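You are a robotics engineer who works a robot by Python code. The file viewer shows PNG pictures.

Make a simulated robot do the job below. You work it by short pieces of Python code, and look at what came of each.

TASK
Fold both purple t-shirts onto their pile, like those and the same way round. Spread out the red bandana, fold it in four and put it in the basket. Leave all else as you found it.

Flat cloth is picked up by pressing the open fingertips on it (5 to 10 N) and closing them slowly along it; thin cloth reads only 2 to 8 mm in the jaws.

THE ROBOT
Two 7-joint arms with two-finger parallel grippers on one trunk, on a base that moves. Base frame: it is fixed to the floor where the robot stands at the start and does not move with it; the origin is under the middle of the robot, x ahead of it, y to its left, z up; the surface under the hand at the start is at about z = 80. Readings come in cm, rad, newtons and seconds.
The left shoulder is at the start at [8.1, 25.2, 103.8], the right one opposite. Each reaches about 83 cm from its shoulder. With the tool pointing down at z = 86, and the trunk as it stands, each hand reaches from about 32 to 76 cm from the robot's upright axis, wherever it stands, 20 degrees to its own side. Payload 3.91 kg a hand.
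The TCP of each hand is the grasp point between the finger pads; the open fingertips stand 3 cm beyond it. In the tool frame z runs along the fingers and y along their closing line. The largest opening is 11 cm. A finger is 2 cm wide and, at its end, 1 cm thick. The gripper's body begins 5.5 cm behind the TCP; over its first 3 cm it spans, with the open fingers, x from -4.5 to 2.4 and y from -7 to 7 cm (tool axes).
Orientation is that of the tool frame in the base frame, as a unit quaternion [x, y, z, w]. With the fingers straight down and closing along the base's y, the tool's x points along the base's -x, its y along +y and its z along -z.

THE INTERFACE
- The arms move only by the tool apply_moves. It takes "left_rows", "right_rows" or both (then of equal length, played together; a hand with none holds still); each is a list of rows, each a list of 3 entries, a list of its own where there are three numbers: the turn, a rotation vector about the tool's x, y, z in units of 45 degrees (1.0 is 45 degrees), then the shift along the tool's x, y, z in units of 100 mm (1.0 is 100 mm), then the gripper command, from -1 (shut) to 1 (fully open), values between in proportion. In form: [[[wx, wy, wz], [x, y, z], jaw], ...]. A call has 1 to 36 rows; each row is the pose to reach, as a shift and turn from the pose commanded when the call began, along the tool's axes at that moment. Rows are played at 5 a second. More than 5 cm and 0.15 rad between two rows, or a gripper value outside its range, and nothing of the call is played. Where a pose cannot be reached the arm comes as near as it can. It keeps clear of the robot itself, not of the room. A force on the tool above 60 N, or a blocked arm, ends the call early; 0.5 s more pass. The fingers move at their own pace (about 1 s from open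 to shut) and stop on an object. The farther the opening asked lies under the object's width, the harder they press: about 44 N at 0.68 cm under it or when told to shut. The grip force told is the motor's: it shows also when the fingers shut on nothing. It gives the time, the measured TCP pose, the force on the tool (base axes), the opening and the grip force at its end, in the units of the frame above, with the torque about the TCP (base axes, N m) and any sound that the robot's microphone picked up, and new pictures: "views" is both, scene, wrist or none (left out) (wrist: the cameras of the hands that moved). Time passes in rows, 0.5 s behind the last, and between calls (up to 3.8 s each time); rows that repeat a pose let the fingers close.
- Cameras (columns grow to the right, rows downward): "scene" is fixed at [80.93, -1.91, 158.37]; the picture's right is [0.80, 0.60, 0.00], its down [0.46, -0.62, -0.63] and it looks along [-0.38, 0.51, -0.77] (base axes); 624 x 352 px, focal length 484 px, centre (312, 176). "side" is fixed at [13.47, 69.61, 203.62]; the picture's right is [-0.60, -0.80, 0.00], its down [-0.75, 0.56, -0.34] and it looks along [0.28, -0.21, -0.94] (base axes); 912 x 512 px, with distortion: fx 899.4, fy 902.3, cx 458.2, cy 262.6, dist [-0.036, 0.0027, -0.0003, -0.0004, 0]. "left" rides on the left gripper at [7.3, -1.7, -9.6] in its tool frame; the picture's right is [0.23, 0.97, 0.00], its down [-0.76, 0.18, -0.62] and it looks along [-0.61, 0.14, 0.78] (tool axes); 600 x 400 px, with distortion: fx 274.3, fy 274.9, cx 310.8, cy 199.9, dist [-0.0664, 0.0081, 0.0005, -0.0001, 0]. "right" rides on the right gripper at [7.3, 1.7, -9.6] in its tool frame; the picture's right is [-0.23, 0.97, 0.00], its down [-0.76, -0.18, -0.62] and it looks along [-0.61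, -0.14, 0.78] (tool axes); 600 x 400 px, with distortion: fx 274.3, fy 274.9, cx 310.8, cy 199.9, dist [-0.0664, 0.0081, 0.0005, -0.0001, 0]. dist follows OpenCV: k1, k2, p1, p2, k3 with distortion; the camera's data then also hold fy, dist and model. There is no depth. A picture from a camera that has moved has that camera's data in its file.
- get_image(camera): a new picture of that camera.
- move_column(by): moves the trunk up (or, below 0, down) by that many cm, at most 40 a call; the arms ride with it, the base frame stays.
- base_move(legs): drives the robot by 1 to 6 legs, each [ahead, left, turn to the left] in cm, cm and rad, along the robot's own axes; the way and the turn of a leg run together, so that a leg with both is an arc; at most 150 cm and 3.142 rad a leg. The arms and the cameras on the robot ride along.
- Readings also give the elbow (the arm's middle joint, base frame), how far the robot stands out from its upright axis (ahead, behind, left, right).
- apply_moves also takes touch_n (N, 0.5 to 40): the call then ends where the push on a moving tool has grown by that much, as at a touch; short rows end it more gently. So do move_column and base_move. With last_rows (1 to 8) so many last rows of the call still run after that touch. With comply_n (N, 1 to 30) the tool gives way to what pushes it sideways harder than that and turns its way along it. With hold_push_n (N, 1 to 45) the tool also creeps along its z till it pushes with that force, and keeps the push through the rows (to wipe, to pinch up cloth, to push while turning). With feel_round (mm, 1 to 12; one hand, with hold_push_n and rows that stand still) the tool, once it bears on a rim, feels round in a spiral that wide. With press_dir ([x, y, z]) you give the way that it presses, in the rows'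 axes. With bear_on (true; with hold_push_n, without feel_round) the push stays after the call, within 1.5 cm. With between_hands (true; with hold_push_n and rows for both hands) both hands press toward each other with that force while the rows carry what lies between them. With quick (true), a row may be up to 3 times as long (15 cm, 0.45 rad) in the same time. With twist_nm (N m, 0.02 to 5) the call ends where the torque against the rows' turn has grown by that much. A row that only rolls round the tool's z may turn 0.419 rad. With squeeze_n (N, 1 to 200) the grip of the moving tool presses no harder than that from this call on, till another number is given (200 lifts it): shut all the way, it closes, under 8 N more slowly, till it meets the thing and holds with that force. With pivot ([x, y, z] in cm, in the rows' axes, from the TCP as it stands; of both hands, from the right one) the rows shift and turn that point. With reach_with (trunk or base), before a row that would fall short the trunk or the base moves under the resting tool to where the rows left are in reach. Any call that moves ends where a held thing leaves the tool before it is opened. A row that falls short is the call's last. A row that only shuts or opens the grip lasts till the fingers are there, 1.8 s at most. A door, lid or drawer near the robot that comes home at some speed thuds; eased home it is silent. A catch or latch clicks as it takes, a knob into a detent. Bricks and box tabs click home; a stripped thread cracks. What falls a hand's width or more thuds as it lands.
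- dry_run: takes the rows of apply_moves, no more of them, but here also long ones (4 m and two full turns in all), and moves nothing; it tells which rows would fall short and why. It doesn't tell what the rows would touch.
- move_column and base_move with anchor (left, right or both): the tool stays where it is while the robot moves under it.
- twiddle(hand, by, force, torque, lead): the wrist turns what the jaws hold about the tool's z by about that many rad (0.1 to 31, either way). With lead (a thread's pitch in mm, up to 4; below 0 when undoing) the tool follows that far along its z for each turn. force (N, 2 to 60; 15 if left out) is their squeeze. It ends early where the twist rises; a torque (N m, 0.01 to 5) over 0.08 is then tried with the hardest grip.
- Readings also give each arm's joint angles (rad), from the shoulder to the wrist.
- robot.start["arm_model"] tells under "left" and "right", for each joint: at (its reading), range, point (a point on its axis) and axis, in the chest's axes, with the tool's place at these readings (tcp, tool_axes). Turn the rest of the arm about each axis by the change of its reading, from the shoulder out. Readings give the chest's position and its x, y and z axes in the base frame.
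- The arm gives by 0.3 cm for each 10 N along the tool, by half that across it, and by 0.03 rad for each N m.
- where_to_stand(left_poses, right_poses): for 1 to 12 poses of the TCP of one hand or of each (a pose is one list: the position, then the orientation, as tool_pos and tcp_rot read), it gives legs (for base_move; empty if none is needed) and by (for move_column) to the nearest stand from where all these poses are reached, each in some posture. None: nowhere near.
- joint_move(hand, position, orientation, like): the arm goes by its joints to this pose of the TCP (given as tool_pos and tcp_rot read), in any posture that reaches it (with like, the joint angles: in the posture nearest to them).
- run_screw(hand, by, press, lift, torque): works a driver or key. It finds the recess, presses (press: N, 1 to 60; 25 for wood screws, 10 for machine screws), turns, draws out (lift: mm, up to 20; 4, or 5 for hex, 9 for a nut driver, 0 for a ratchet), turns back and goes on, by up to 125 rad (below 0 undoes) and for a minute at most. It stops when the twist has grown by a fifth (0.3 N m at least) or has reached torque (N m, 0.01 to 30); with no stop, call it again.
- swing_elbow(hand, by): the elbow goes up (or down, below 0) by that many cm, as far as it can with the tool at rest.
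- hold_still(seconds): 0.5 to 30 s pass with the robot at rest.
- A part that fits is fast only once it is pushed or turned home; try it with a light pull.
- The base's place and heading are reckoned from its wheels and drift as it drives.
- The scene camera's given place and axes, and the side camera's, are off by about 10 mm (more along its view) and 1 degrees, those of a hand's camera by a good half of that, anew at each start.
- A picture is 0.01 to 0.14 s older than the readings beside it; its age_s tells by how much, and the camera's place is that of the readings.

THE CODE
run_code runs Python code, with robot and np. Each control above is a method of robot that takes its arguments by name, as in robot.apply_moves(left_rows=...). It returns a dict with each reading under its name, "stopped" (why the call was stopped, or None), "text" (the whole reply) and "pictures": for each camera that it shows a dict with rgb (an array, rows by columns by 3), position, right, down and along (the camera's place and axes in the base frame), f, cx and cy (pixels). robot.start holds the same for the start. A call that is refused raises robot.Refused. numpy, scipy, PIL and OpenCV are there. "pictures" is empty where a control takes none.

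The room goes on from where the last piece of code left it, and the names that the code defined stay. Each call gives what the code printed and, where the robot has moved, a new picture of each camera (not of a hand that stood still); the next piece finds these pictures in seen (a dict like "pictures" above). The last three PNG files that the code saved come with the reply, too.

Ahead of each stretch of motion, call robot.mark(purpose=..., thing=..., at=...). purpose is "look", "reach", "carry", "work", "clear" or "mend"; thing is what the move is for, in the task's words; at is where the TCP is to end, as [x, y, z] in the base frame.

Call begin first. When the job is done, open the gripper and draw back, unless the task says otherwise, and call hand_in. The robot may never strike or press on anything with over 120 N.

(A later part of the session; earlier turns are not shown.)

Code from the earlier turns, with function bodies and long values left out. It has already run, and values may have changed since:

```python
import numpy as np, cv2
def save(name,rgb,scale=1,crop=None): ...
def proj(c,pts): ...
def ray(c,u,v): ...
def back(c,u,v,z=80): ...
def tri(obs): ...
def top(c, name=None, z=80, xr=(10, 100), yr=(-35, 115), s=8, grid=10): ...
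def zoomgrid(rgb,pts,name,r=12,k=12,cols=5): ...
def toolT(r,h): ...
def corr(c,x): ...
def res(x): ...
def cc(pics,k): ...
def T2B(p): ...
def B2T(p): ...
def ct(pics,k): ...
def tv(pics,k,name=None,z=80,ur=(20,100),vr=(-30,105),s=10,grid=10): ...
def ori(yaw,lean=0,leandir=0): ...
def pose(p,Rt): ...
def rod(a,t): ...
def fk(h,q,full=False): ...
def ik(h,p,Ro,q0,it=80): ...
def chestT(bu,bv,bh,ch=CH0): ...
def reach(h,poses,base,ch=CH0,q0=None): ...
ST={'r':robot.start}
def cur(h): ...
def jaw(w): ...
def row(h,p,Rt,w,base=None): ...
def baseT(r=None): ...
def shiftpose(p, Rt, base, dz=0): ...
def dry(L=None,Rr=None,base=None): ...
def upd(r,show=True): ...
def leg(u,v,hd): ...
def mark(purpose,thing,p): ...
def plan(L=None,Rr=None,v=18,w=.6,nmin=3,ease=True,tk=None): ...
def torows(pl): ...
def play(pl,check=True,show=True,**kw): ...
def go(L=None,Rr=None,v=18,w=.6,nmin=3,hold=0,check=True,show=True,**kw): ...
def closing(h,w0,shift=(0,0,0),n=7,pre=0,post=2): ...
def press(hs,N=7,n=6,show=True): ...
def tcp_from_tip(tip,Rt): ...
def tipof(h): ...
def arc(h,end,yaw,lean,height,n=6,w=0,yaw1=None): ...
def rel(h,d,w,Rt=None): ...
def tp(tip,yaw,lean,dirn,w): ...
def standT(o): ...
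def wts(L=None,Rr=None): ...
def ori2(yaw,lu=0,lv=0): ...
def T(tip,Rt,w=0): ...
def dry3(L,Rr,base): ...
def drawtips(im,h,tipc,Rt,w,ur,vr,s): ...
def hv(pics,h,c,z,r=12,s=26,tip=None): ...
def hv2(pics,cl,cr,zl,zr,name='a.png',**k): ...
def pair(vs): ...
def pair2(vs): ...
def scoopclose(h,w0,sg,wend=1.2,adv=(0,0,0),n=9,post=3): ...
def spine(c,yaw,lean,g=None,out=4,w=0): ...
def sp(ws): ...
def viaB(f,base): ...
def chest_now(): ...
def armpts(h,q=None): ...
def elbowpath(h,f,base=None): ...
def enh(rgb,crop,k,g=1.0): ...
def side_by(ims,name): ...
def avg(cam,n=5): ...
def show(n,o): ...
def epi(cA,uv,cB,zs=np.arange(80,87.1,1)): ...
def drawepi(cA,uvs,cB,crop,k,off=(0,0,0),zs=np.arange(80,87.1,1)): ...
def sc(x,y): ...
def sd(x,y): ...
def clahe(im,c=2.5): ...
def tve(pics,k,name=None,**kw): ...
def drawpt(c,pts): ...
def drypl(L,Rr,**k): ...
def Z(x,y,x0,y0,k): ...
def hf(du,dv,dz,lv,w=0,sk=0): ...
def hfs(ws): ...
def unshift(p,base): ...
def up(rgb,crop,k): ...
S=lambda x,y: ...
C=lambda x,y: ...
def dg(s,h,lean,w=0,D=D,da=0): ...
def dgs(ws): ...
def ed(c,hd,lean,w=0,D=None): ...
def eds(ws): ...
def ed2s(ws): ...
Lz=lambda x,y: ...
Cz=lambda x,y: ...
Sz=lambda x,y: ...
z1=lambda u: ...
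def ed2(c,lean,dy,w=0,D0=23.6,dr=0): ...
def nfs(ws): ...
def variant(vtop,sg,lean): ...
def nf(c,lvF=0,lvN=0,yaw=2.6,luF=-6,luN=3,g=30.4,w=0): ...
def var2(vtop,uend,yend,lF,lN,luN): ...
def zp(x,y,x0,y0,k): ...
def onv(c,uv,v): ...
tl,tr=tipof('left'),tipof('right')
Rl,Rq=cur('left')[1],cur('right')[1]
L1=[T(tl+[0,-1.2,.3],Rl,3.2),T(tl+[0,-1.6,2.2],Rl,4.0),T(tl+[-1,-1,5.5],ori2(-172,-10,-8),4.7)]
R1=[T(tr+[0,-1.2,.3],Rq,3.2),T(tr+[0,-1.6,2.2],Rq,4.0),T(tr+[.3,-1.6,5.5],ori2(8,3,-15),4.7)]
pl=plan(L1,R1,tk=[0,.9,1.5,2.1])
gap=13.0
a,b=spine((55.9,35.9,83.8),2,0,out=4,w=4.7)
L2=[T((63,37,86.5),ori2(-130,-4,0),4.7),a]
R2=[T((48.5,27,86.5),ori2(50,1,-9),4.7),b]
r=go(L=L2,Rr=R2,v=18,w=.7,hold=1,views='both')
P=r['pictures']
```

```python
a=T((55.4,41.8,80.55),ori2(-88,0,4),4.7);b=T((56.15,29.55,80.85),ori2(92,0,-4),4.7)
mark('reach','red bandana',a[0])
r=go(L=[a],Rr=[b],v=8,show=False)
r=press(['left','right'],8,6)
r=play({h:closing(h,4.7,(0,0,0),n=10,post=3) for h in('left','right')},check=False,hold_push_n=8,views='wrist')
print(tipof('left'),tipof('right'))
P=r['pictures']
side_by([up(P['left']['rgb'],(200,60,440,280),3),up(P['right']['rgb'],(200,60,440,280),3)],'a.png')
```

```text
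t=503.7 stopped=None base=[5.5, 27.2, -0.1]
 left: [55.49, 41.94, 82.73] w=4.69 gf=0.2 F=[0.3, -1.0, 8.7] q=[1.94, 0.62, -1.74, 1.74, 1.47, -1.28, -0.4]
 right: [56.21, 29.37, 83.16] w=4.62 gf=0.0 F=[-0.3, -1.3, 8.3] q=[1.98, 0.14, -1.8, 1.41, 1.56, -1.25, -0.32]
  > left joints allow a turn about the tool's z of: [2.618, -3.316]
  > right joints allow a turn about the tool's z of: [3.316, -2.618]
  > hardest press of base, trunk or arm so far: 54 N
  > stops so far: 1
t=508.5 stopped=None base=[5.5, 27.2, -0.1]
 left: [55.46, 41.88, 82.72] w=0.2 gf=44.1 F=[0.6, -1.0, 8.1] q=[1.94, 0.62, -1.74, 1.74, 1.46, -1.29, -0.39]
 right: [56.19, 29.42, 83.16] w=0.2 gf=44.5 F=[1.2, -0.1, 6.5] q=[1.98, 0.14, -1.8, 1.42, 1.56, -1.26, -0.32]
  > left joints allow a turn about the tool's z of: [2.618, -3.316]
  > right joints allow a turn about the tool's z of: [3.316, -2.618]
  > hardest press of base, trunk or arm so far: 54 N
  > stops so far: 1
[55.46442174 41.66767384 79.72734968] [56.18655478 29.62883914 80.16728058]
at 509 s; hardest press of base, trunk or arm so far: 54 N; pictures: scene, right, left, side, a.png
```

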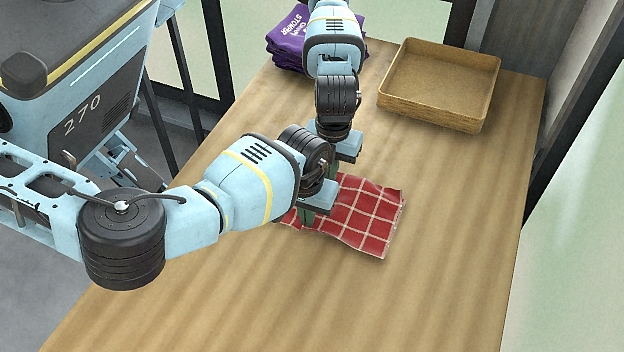

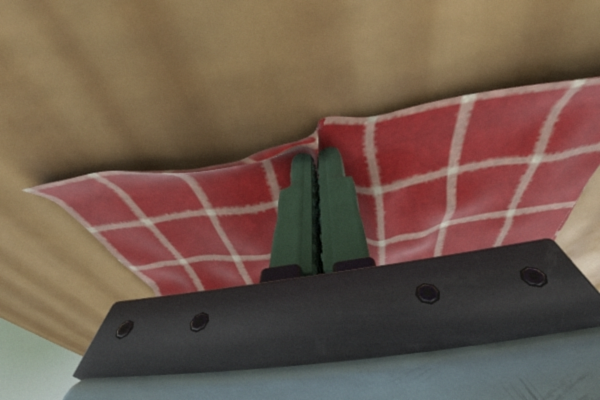

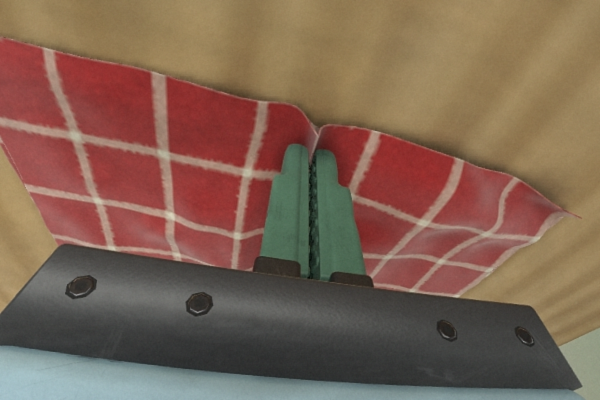

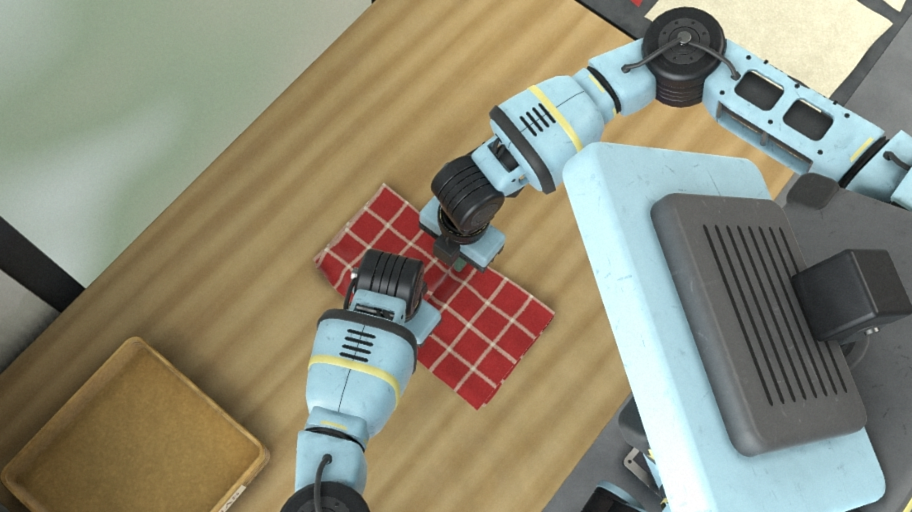

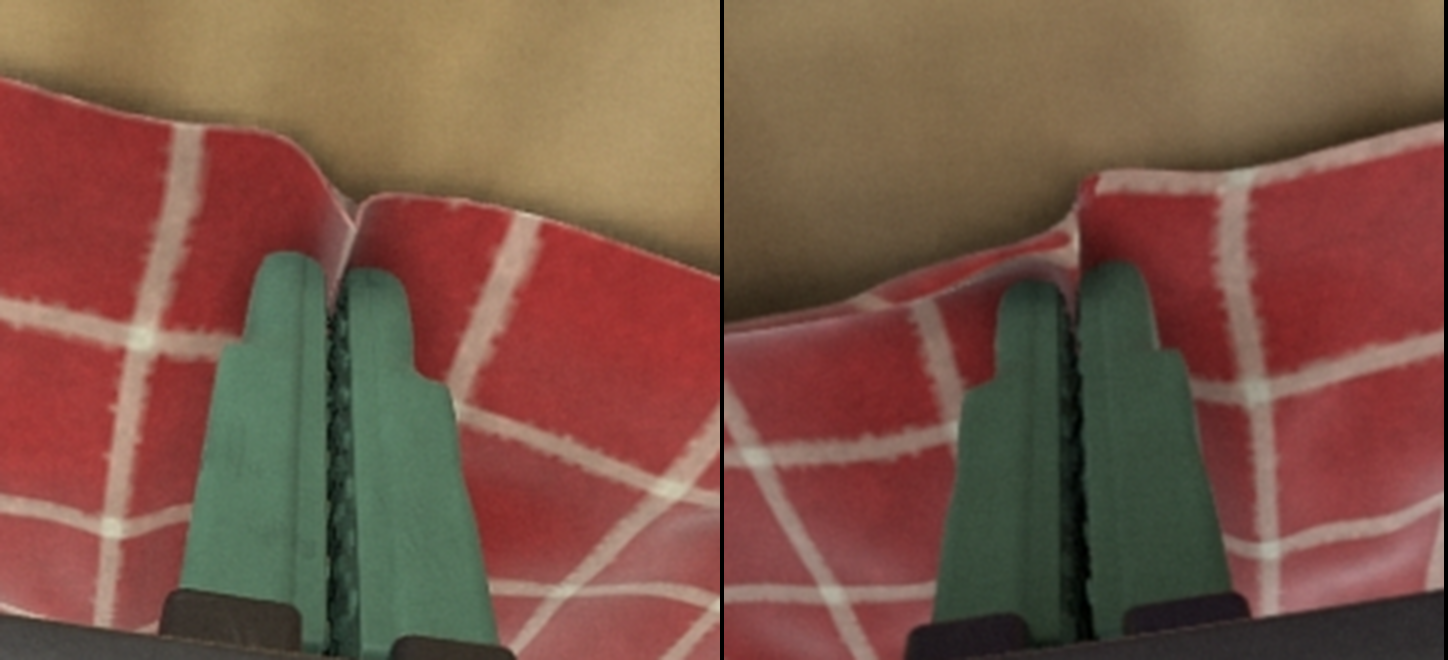

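```python
P={k:avg(k,4) for k in ['scene','side']}
side_by([tv(P,'side',z=80.2,ur=(36,78),vr=(20,50),s=22,grid=5),tv(P,'scene',z=80.2,ur=(36,78),vr=(20,50),s=22,grid=5)],'a.png')
side_by([tv(P,'side',z=86,ur=(50,96),vr=(56,102),s=14,grid=5),tv(P,'scene',z=86,ur=(50,96),vr=(56,102),s=14,grid=5)],'b.png')
side_by([up(P['side']['rgb'],(0,320,290,512),3),up(P['scene']['rgb'],(365,25,515,145),5)],'c.png')
```

```text
at 509 s; hardest press of base, trunk or arm so far: 54 N; pictures: a.png, b.png, c.png
```

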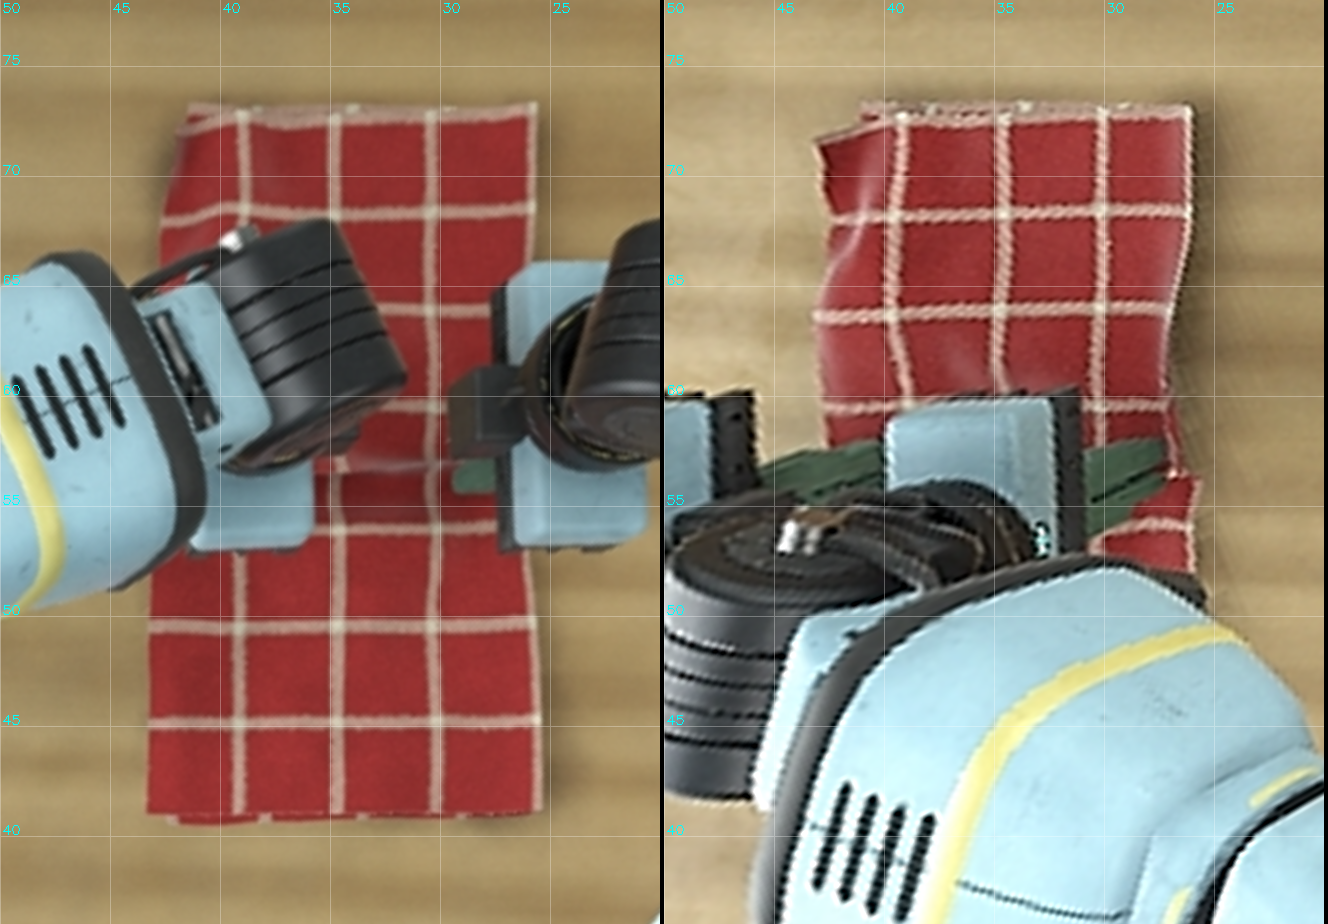

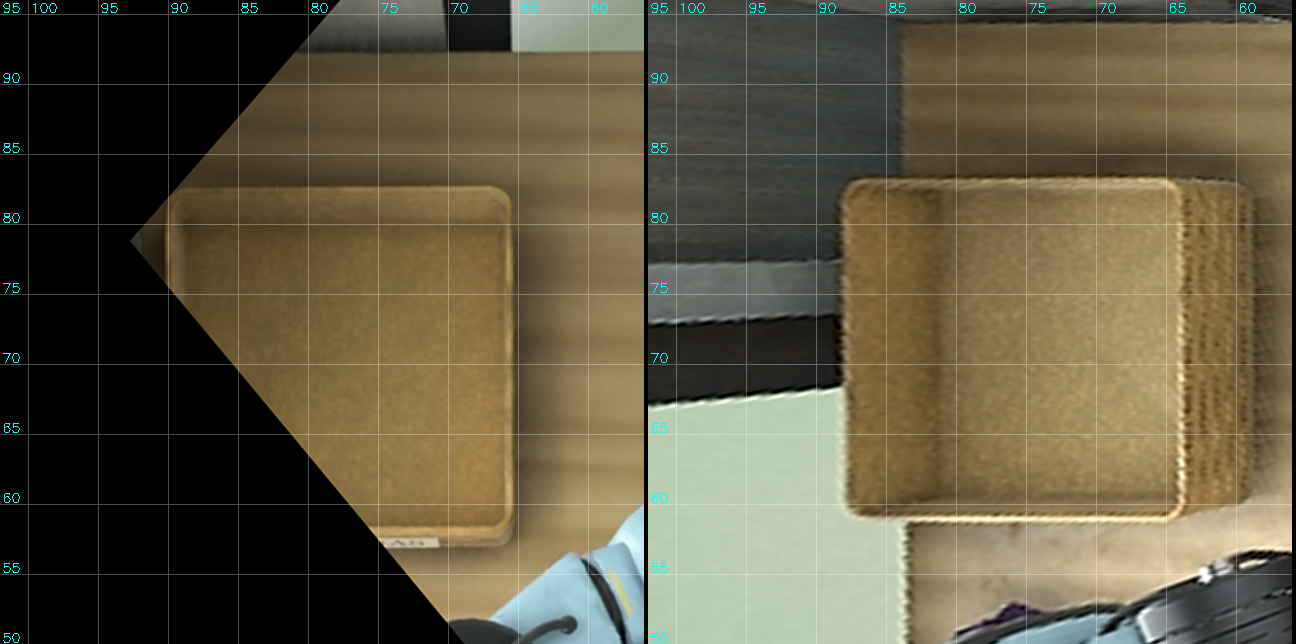

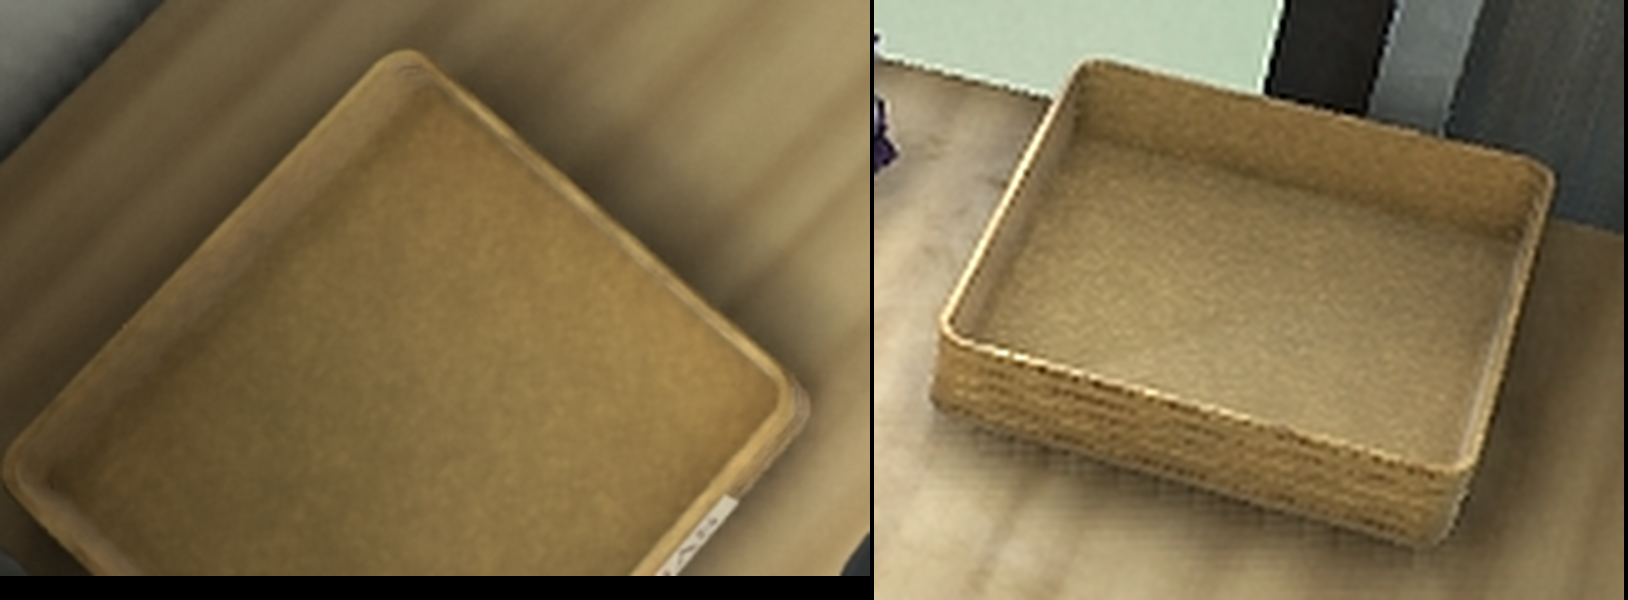

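```python
gap=12.05
off=np.array([-1.05,1.6,0])
def inpath(off,l0=28,l1=10):
    vc=77.85
    return [(np.array([79.8,vc,103])+off,0,l0),(np.array([80.2,vc,98])+off,0,l0),(np.array([78.3,vc,95.5])+off,0,l0-2),(np.array([71,vc,88.8])+off,0,(l0+l1)/2),(np.array([63.7,vc,81.8])+off,0,l1),(np.array([64,vc,90])+off,0,l1)]
print(ST['r']['text'][:1500])
for base in [(12.6,53.5,24),(12.6,56,20),(14,54,20),(12,50,26),(14,58,15),(15,52,22)]:
  for l0 in (25,35):
    L,Rr=sp(inpath(off,l0))
    t=dry3(L,Rr,base)
    e=elbowpath('left',viaB(L,base))
    print(base,l0,t[:150],[unshift(a[0],base).round(0).tolist() for a in e][::2])
```

```text
time_s: 508.5
left_tool_pos: [43.96, 53.82, 82.72]
left_tcp_rot: [0.603, 0.797, -0.021, 0.028]
left_force: [0.8, -0.8, 8.1]
left_mean force: [0.34, -0.75, 8.0]
left_moment: [0.09, 0.05, 0.01]
left_gripper_width: 0.2
left_grip_force: 44.1
left_joint angles: [1.936, 0.62, -1.744, 1.744, 1.459, -1.286, -0.391]
left_elbow: [23.0, 76.91, 108.81]
right_tool_pos: [47.62, 41.89, 83.16]
right_tcp_rot: [0.796, -0.604, -0.027, -0.022]
right_force: [1.2, 0.2, 6.5]
right_mean force: [-0.24, -0.55, 7.84]
right_moment: [0.02, -0.01, 0.03]
right_gripper_width: 0.2
right_grip_force: 44.5
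right_joint angles: [1.983, 0.136, -1.799, 1.417, 1.557, -1.257, -0.318]
right_elbow: [43.81, 11.01, 109.6]
left joints allow a turn about the tool's z of: [2.618, -3.316]
right joints allow a turn about the tool's z of: [3.316, -2.618]
trunk travel left (down, up): [-39.1, 12.3]
robot x, y, heading: [-1.05, 27.72, 0.237]
stands out: [56.0, 30.0, 49.0, 33.0]
chest position: [3.39, 28.76, 113.62]
chest axes: [[0.8611, 0.2089, -0.4636], [-0.2356, 0.9718, 0.0002], [0.4506, 0.1091, 0.886]]
hardest press of base, trunk or arm so far: 54 N
stops so far: 1
(12.6, 53.5, 24) 25 every row is in reach [[39.0, 90.0, 118.0], [38.0, 93.0, 114.0], [32.0, 101.0, 109.0]]
(12.6, 53.5, 24) 35 every row is in reach [[37.0, 96.0, 117.0], [36.0, 97.0, 113.0], [32.0, 101.0, 109.0]]
(12.6, 56, 20) 25 every row is in reach [[40.0, 95.0, 118.0], [39.0, 98.0, 114.0], [34.0, 104.0, 109.0]]
(12.6, 56, 20) 35 every row is in reach [[38.0, 99.0, 117.0], [37.0, 100.0, 114.0], [34.0, 104.0, 109.0]]
(14, 54, 20) 25 every row is in reach [[41.0, 96.0, 118.0], [40.0, 97.0, 114.0], [35.0, 104.0, 109.0]]
(14, 54, 20) 35 every row is in reach [[38.0, 99.0, 117.0], [38.0, 101.0, 114.0], [34.0, 104.0, 109.0]]
(12, 50, 26) 25 left hand would fall short: row 1, 2 (row 1: the arm is stretched; short by 0.6 cm and 0.017 rad; another posture of the arm reaches the last pose; wi [[40.0, 81.0, 118.0], [38.0, 87.0, 114.0], [31.0, 98.0, 109.0]]
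(12, 50, 26) 35 every row is in reach [[36.0, 91.0, 116.0], [35.0, 93.0, 113.0], [31.0, 98.0, 109.0]]
(14, 58, 15) 25 every row is in reach [[42.0, 101.0, 118.0], [42.0, 102.0, 115.0], [37.0, 108.0, 110.0]]
(14, 58, 15) 35 every row is in reach [[41.0, 103.0, 117.0], [40.0, 104.0, 114.0], [37.0, 108.0, 110.0]]
(15, 52, 22) 25 every row is in reach [[40.0, 94.0, 118.0], [40.0, 96.0, 114.0], [32.0, 103.0, 109.0]]
(15, 52, 22) 35 every row is in reach [[38.0, 98.0, 117.0], [37.0, 100.0, 113.0], [32.0, 103.0, 109.0]]
at 509 s; hardest press of base, trunk or arm so far: 54 N; pictures: scene, side
```

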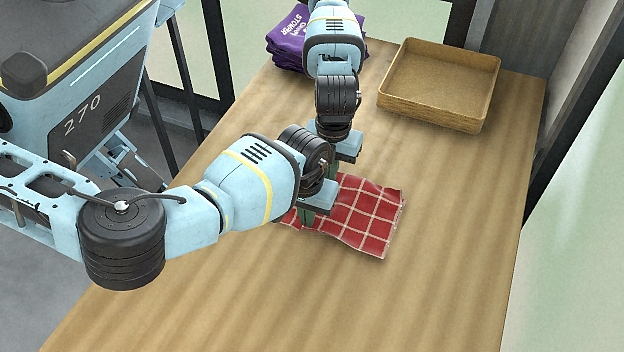

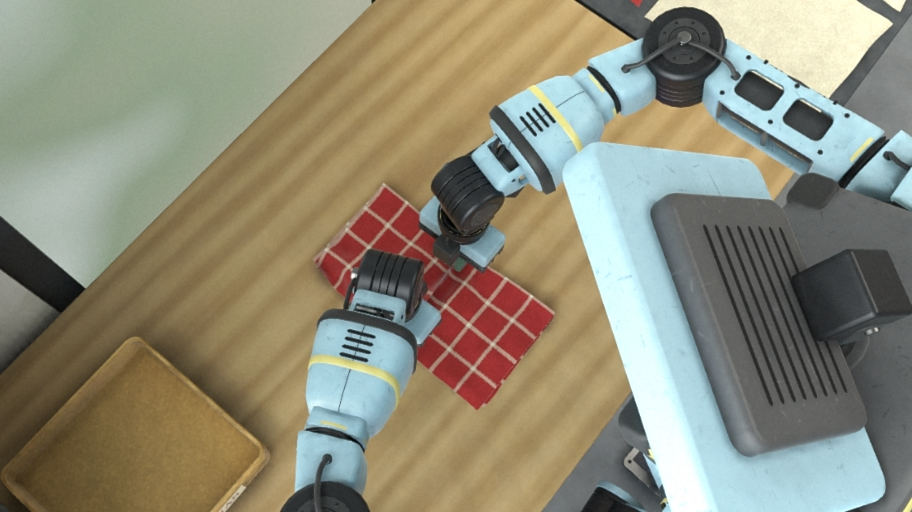

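```python
def inpath(off,l0=42,l1=8):
    vc=77.85
    return [(np.array([78.3,vc,103])+off,0,l0),(np.array([79.0,vc,98])+off,0,l0),(np.array([77.5,vc,95.5])+off,0,l0-3),(np.array([70.6,vc,88.8])+off,0,(l0+l1)/2),(np.array([63.7,vc,81.8])+off,0,l1),(np.array([64,vc,90])+off,0,l1)]
res=[]
for bu in (6,9,12):
  for bv in (42,45,48,51):
    for hd in (20,27,34,41):
        base=(bu,bv,hd);L,Rr=sp(inpath(off,43,8))
        e=elbowpath('left',viaB(L,base));e2=elbowpath('right',viaB(Rr,base))
        err=max(a[1] for a in e+e2);ev=max(unshift(a[0],base)[1] for a in e)
        res.append((base,err,round(ev,1)))
for x in res:
    if x[1]<.6 and x[2]<95:
        L,Rr=sp(inpath(off,43,8));print(x,dry3(L,Rr,x[0])[:120])
```

```text
((6, 45, 20), 0.1, np.float64(91.9)) right hand would fall short: row 1, 2, 3 (row 1: the arm would meet the robot's body; short by 2.3 cm and 0.052 rad; ano
((6, 48, 20), 0.0, np.float64(93.9)) every row is in reach
((6, 48, 27), 0.0, np.float64(89.9)) every row is in reach
((6, 51, 27), 0.0, np.float64(92.0)) every row is in reach
((9, 42, 27), 0.0, np.float64(88.3)) every row is in reach
((9, 45, 20), 0.0, np.float64(94.0)) every row is in reach
((9, 45, 27), 0.0, np.float64(91.3)) every row is in reach
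((9, 48, 27), 0.0, np.float64(93.4)) every row is in reach
((9, 51, 34), 0.0, np.float64(91.2)) every row is in reach
((12, 42, 20), 0.0, np.float64(94.1)) right hand would fall short: row 1, 2, 3 (row 1: the arm would meet the robot's body; short by 3.2 cm and 0.087 rad; no 
((12, 42, 27), 0.0, np.float64(91.4)) every row is in reach
((12, 42, 34), 0.0, np.float64(87.2)) every row is in reach
((12, 45, 27), 0.0, np.float64(94.4)) every row is in reach
((12, 45, 34), 0.0, np.float64(90.2)) every row is in reach
((12, 48, 34), 0.0, np.float64(92.3)) every row is in reach
((12, 48, 41), 0.4, np.float64(88.1)) left hand would fall short: row 1, 2, 3 (row 1: the arm would meet the robot's body; short by 0.9 cm and 0.017 rad; anot
((12, 51, 41), 0.0, np.float64(91.1)) left hand would fall short: row 1, 2 (row 1: the arm would meet the robot's body; short by 0.4 cm and 0.017 rad; another
at 509 s; hardest press of base, trunk or arm so far: 54 N; pictures: scene, side
```

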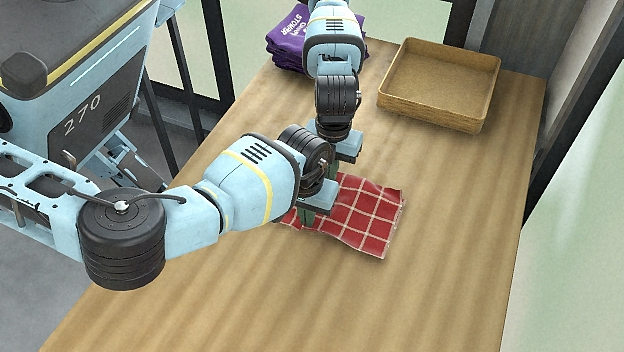

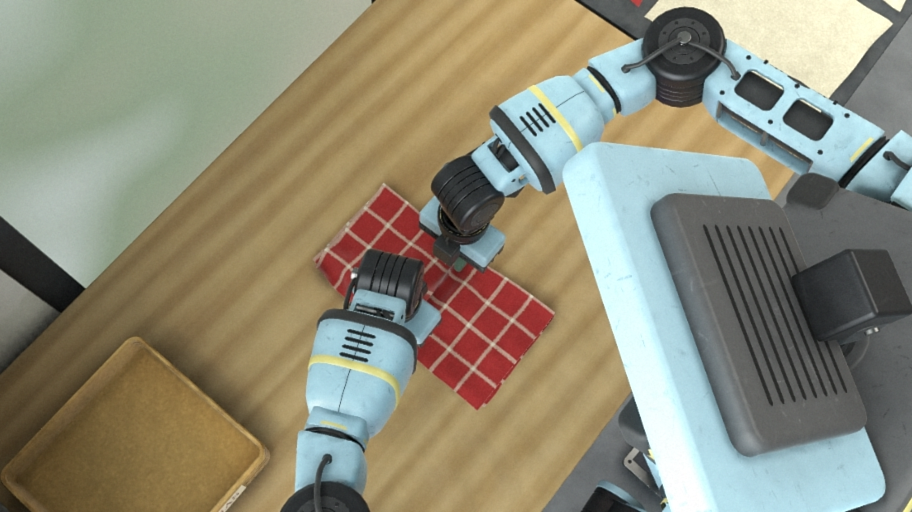

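```python
BB=(10.5,43,29)
for d in [(0,0),(2,0),(-2,0),(0,2),(0,-2)]:
    L,Rr=sp(inpath(off+[d[0],d[1],0],43,8));e=elbowpath('left',viaB(L,BB));print(d,dry3(L,Rr,BB)[:90],round(max(unshift(a[0],BB)[1] for a in e),1))
gap=12.15
L,Rr=sp([((55.83,35.65,86.5),3.4,0)])
mark('work','red bandana',L[-1][0])
r=go(L=L,Rr=Rr,v=9,hold=1,views='both')
P=r['pictures']
side_by([up(P['left']['rgb'],(120,20,520,280),2),up(P['right']['rgb'],(120,20,520,280),2)],'a.png')
```

```text
(0, 0) every row is in reach 90.0
(2, 0) every row is in reach 87.4
(-2, 0) every row is in reach 92.1
(0, 2) every row is in reach 90.0
(0, -2) every row is in reach 90.0
t=509.9 stopped=None base=[5.5, 27.2, -0.1]
 left: [55.45, 42.04, 89.02] w=0.2 gf=43.7 F=[0.4, -0.6, 0.0] q=[2.02, 0.65, -1.67, 1.79, 1.55, -1.4, -0.37]
 right: [56.2, 29.42, 89.16] w=0.17 gf=43.8 F=[-0.2, -0.3, -0.7] q=[2.07, 0.16, -1.74, 1.46, 1.63, -1.35, -0.34]
  > left joints allow a turn about the tool's z of: [2.618, -3.316]
  > right joints allow a turn about the tool's z of: [3.316, -2.618]
  > hardest press of base, trunk or arm so far: 54 N
  > stops so far: 1
at 510 s; hardest press of base, trunk or arm so far: 54 N; pictures: scene, right, left, side, a.png
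```

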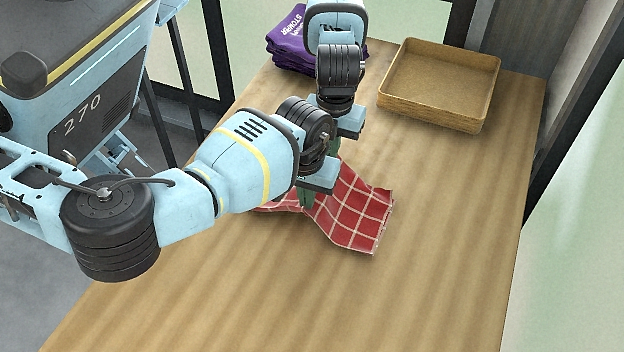

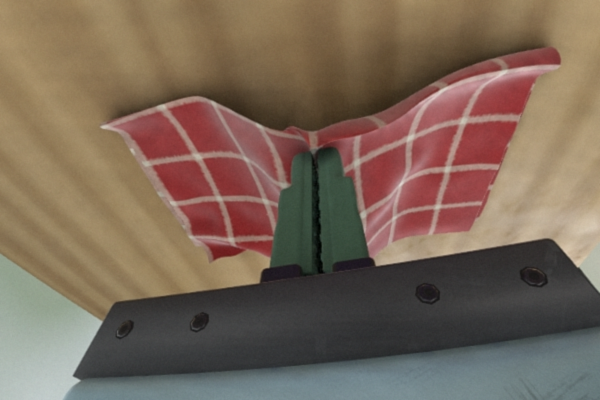

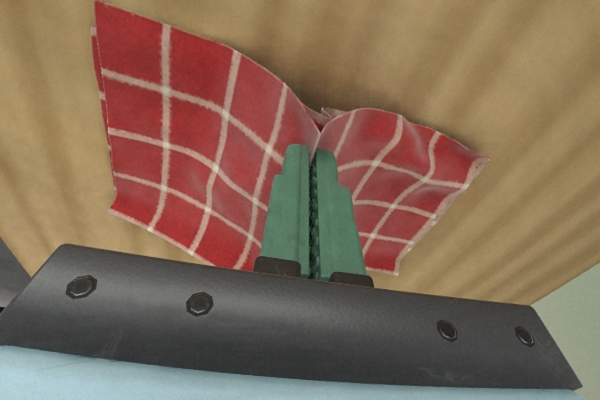

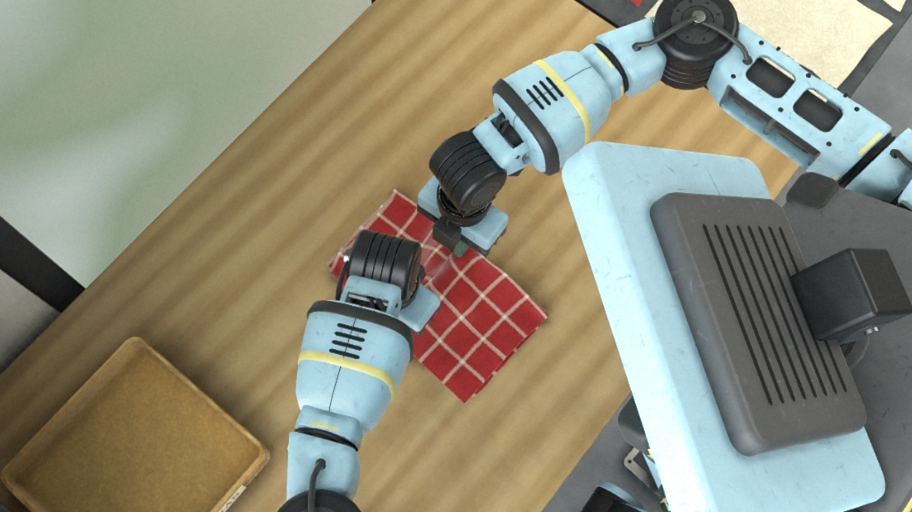

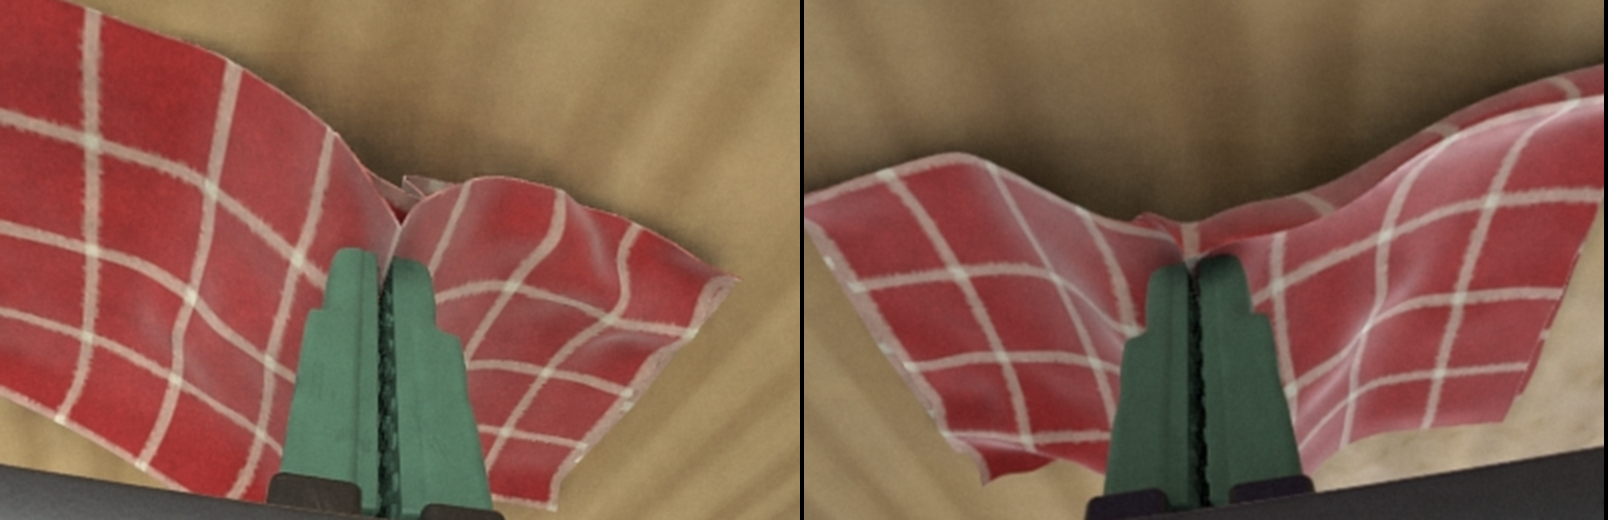

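```python
P={k:avg(k,5) for k in ['scene','side','left','right']}
side_by([up(P['scene']['rgb'],(240,150,410,265),8)],'a.png')
side_by([enh(P['left']['rgb'],(270,75,380,165),8),enh(P['right']['rgb'],(250,80,420,170),6)],'b.png')
side_by([tv(P,'side',z=80.2,ur=(36,78),vr=(20,50),s=22,grid=5),tv(P,'scene',z=80.2,ur=(36,78),vr=(20,50),s=22,grid=5)],'c.png')
cl=ct(P,'left')
for z in (80,82,84,86,88): print(z,back(cl,322,108,z).round(1))
```

```text
80 [56.2 42.3 80. ]
82 [55.9 43.2 82. ]
84 [55.7 44.1 84. ]
86 [55.4 44.9 86. ]
88 [55.1 45.8 88. ]
at 510 s; hardest press of base, trunk or arm so far: 54 N; pictures: a.png, b.png, c.png
```

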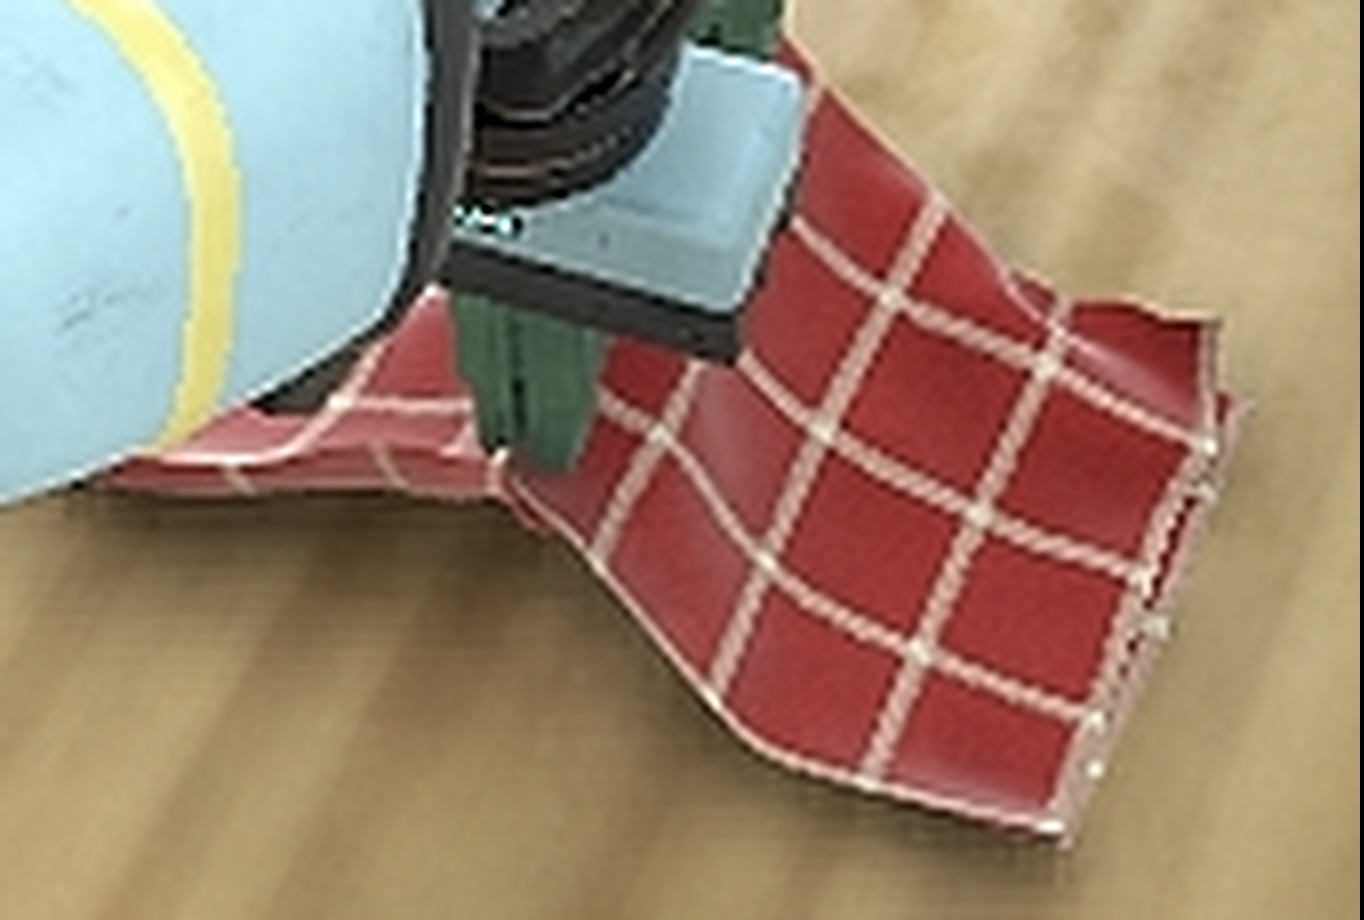

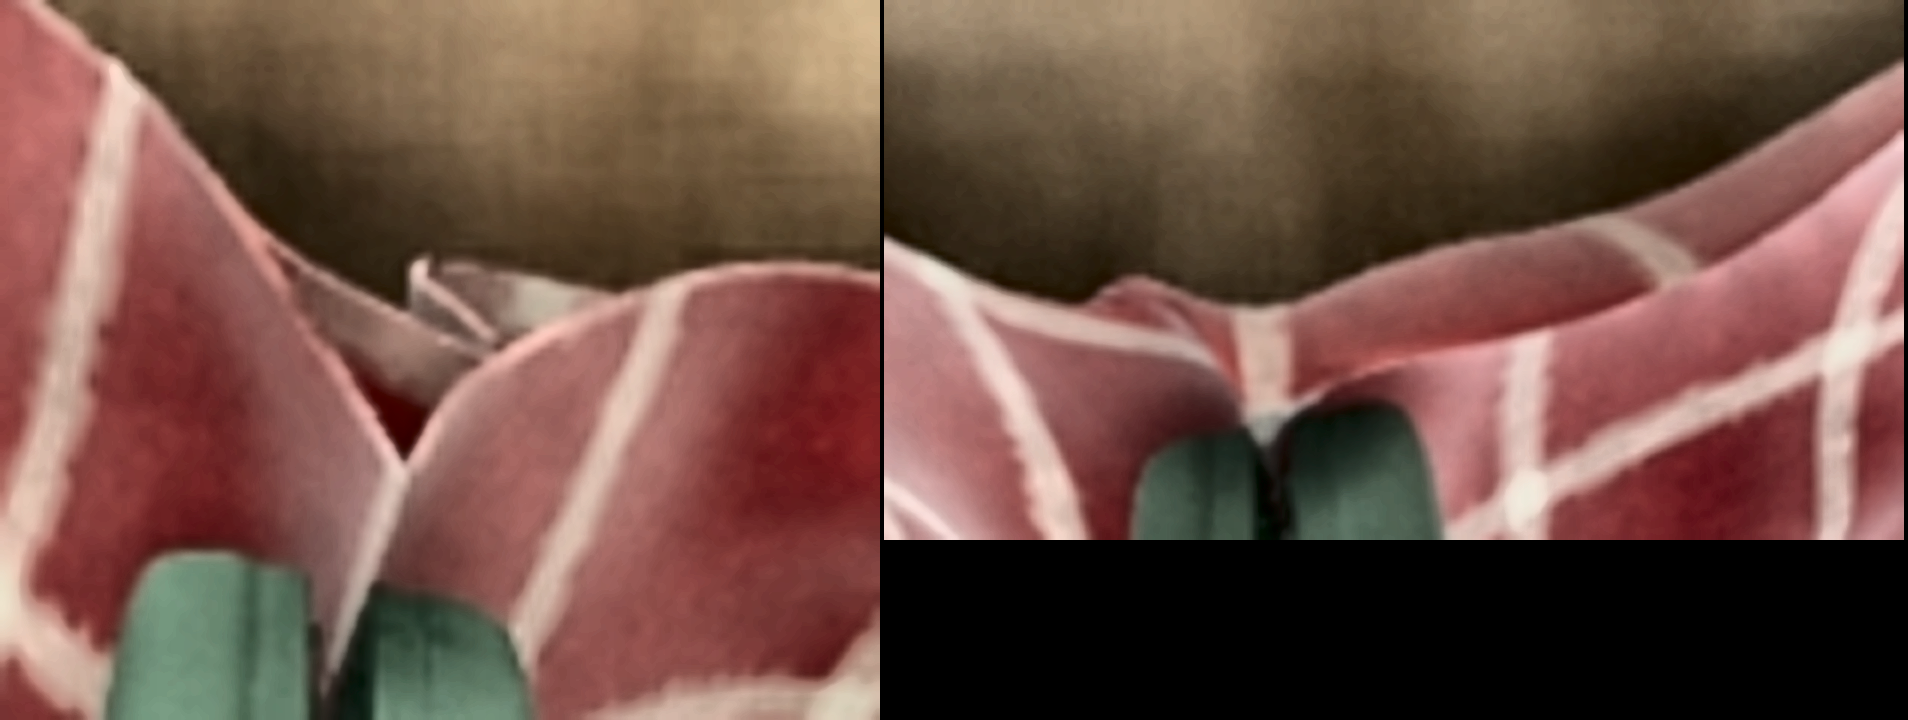

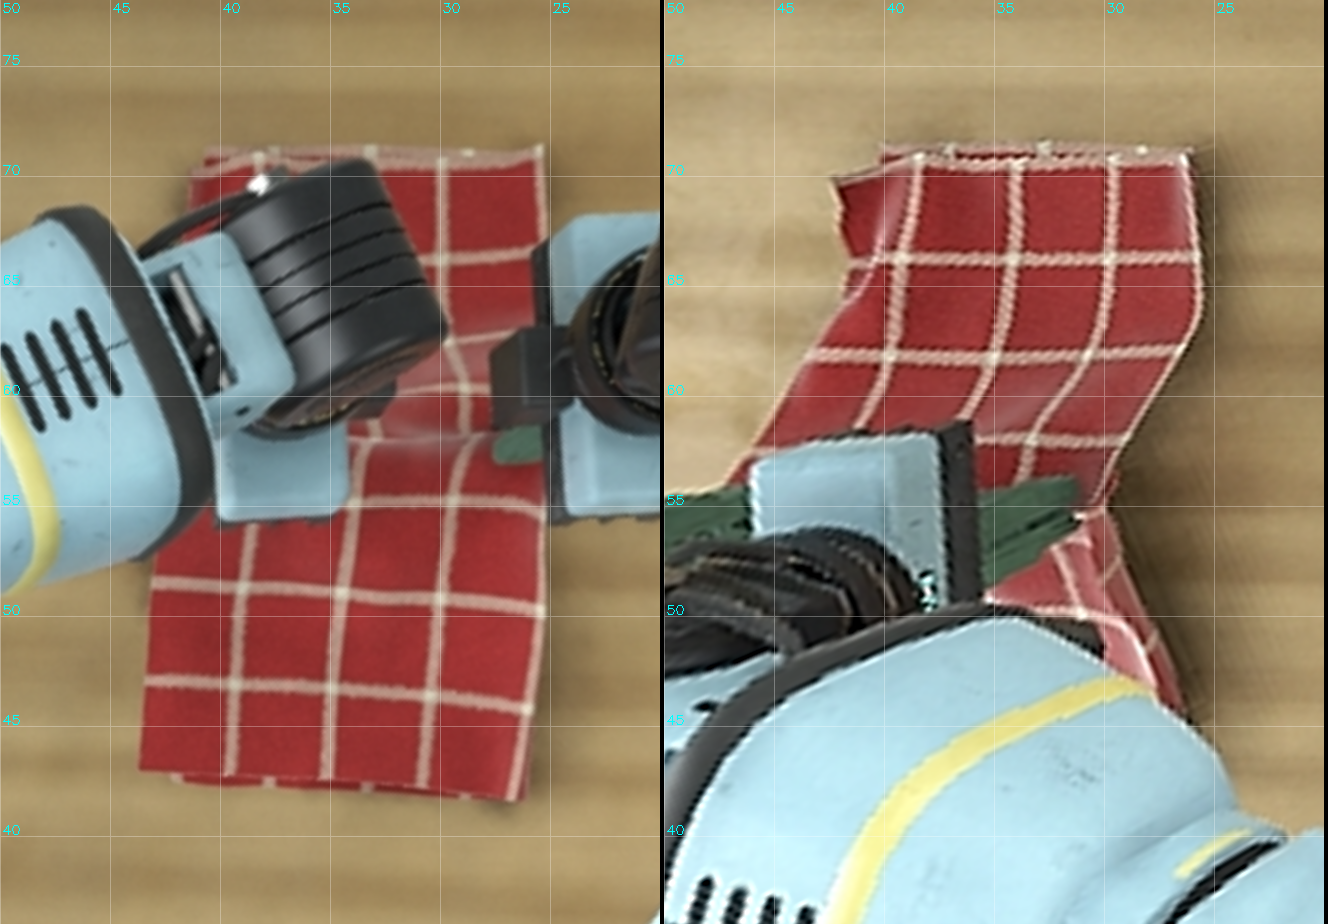

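```python
tl,tr=tipof('left'),tipof('right');Rl,Rq=ori2(-87,0,5),ori2(93,0,-5)
L=[T(tl+[0,-.1,-.5],cur('left')[1],5.6),T((55.6,41.1,83.2),Rl,6.3),T((55.6,41.0,80.6),Rl,6.3)]
Rr=[T(tr+[0,0,-.5],cur('right')[1],5.6),T((56.25,29.4,83.5),Rq,6.3),T((56.25,29.4,80.95),Rq,6.3)]
mark('mend','red bandana',L[-1][0])
pl=plan(L,Rr,tk=[0,.7,1.3,2.0])
for f in pl.values(): f+=[f[-1]]
r=play(pl,views='both')
P={k:avg(k,3) for k in ['scene','side','left','right']}
side_by([up(P['left']['rgb'],(150,40,490,280),2.6),up(P['right']['rgb'],(150,40,490,280),2.6)],'a.png')
```

```text
t=513.6 stopped=None base=[5.5, 27.2, -0.1]
 left: [55.67, 41.22, 83.54] w=6.34 gf=0.0 F=[0.1, -0.7, 0.3] q=[1.93, 0.61, -1.72, 1.74, 1.46, -1.3, -0.37]
 right: [56.21, 29.1, 83.93] w=6.07 gf=0.0 F=[-0.1, -0.1, -0.4] q=[1.98, 0.16, -1.78, 1.44, 1.55, -1.26, -0.34]
  > left joints allow a turn about the tool's z of: [2.618, -3.316]
  > right joints allow a turn about the tool's z of: [3.316, -2.618]
  > hardest press of base, trunk or arm so far: 54 N
  > stops so far: 1
at 514 s; hardest press of base, trunk or arm so far: 54 N; pictures: scene, right, left, side, a.png
```

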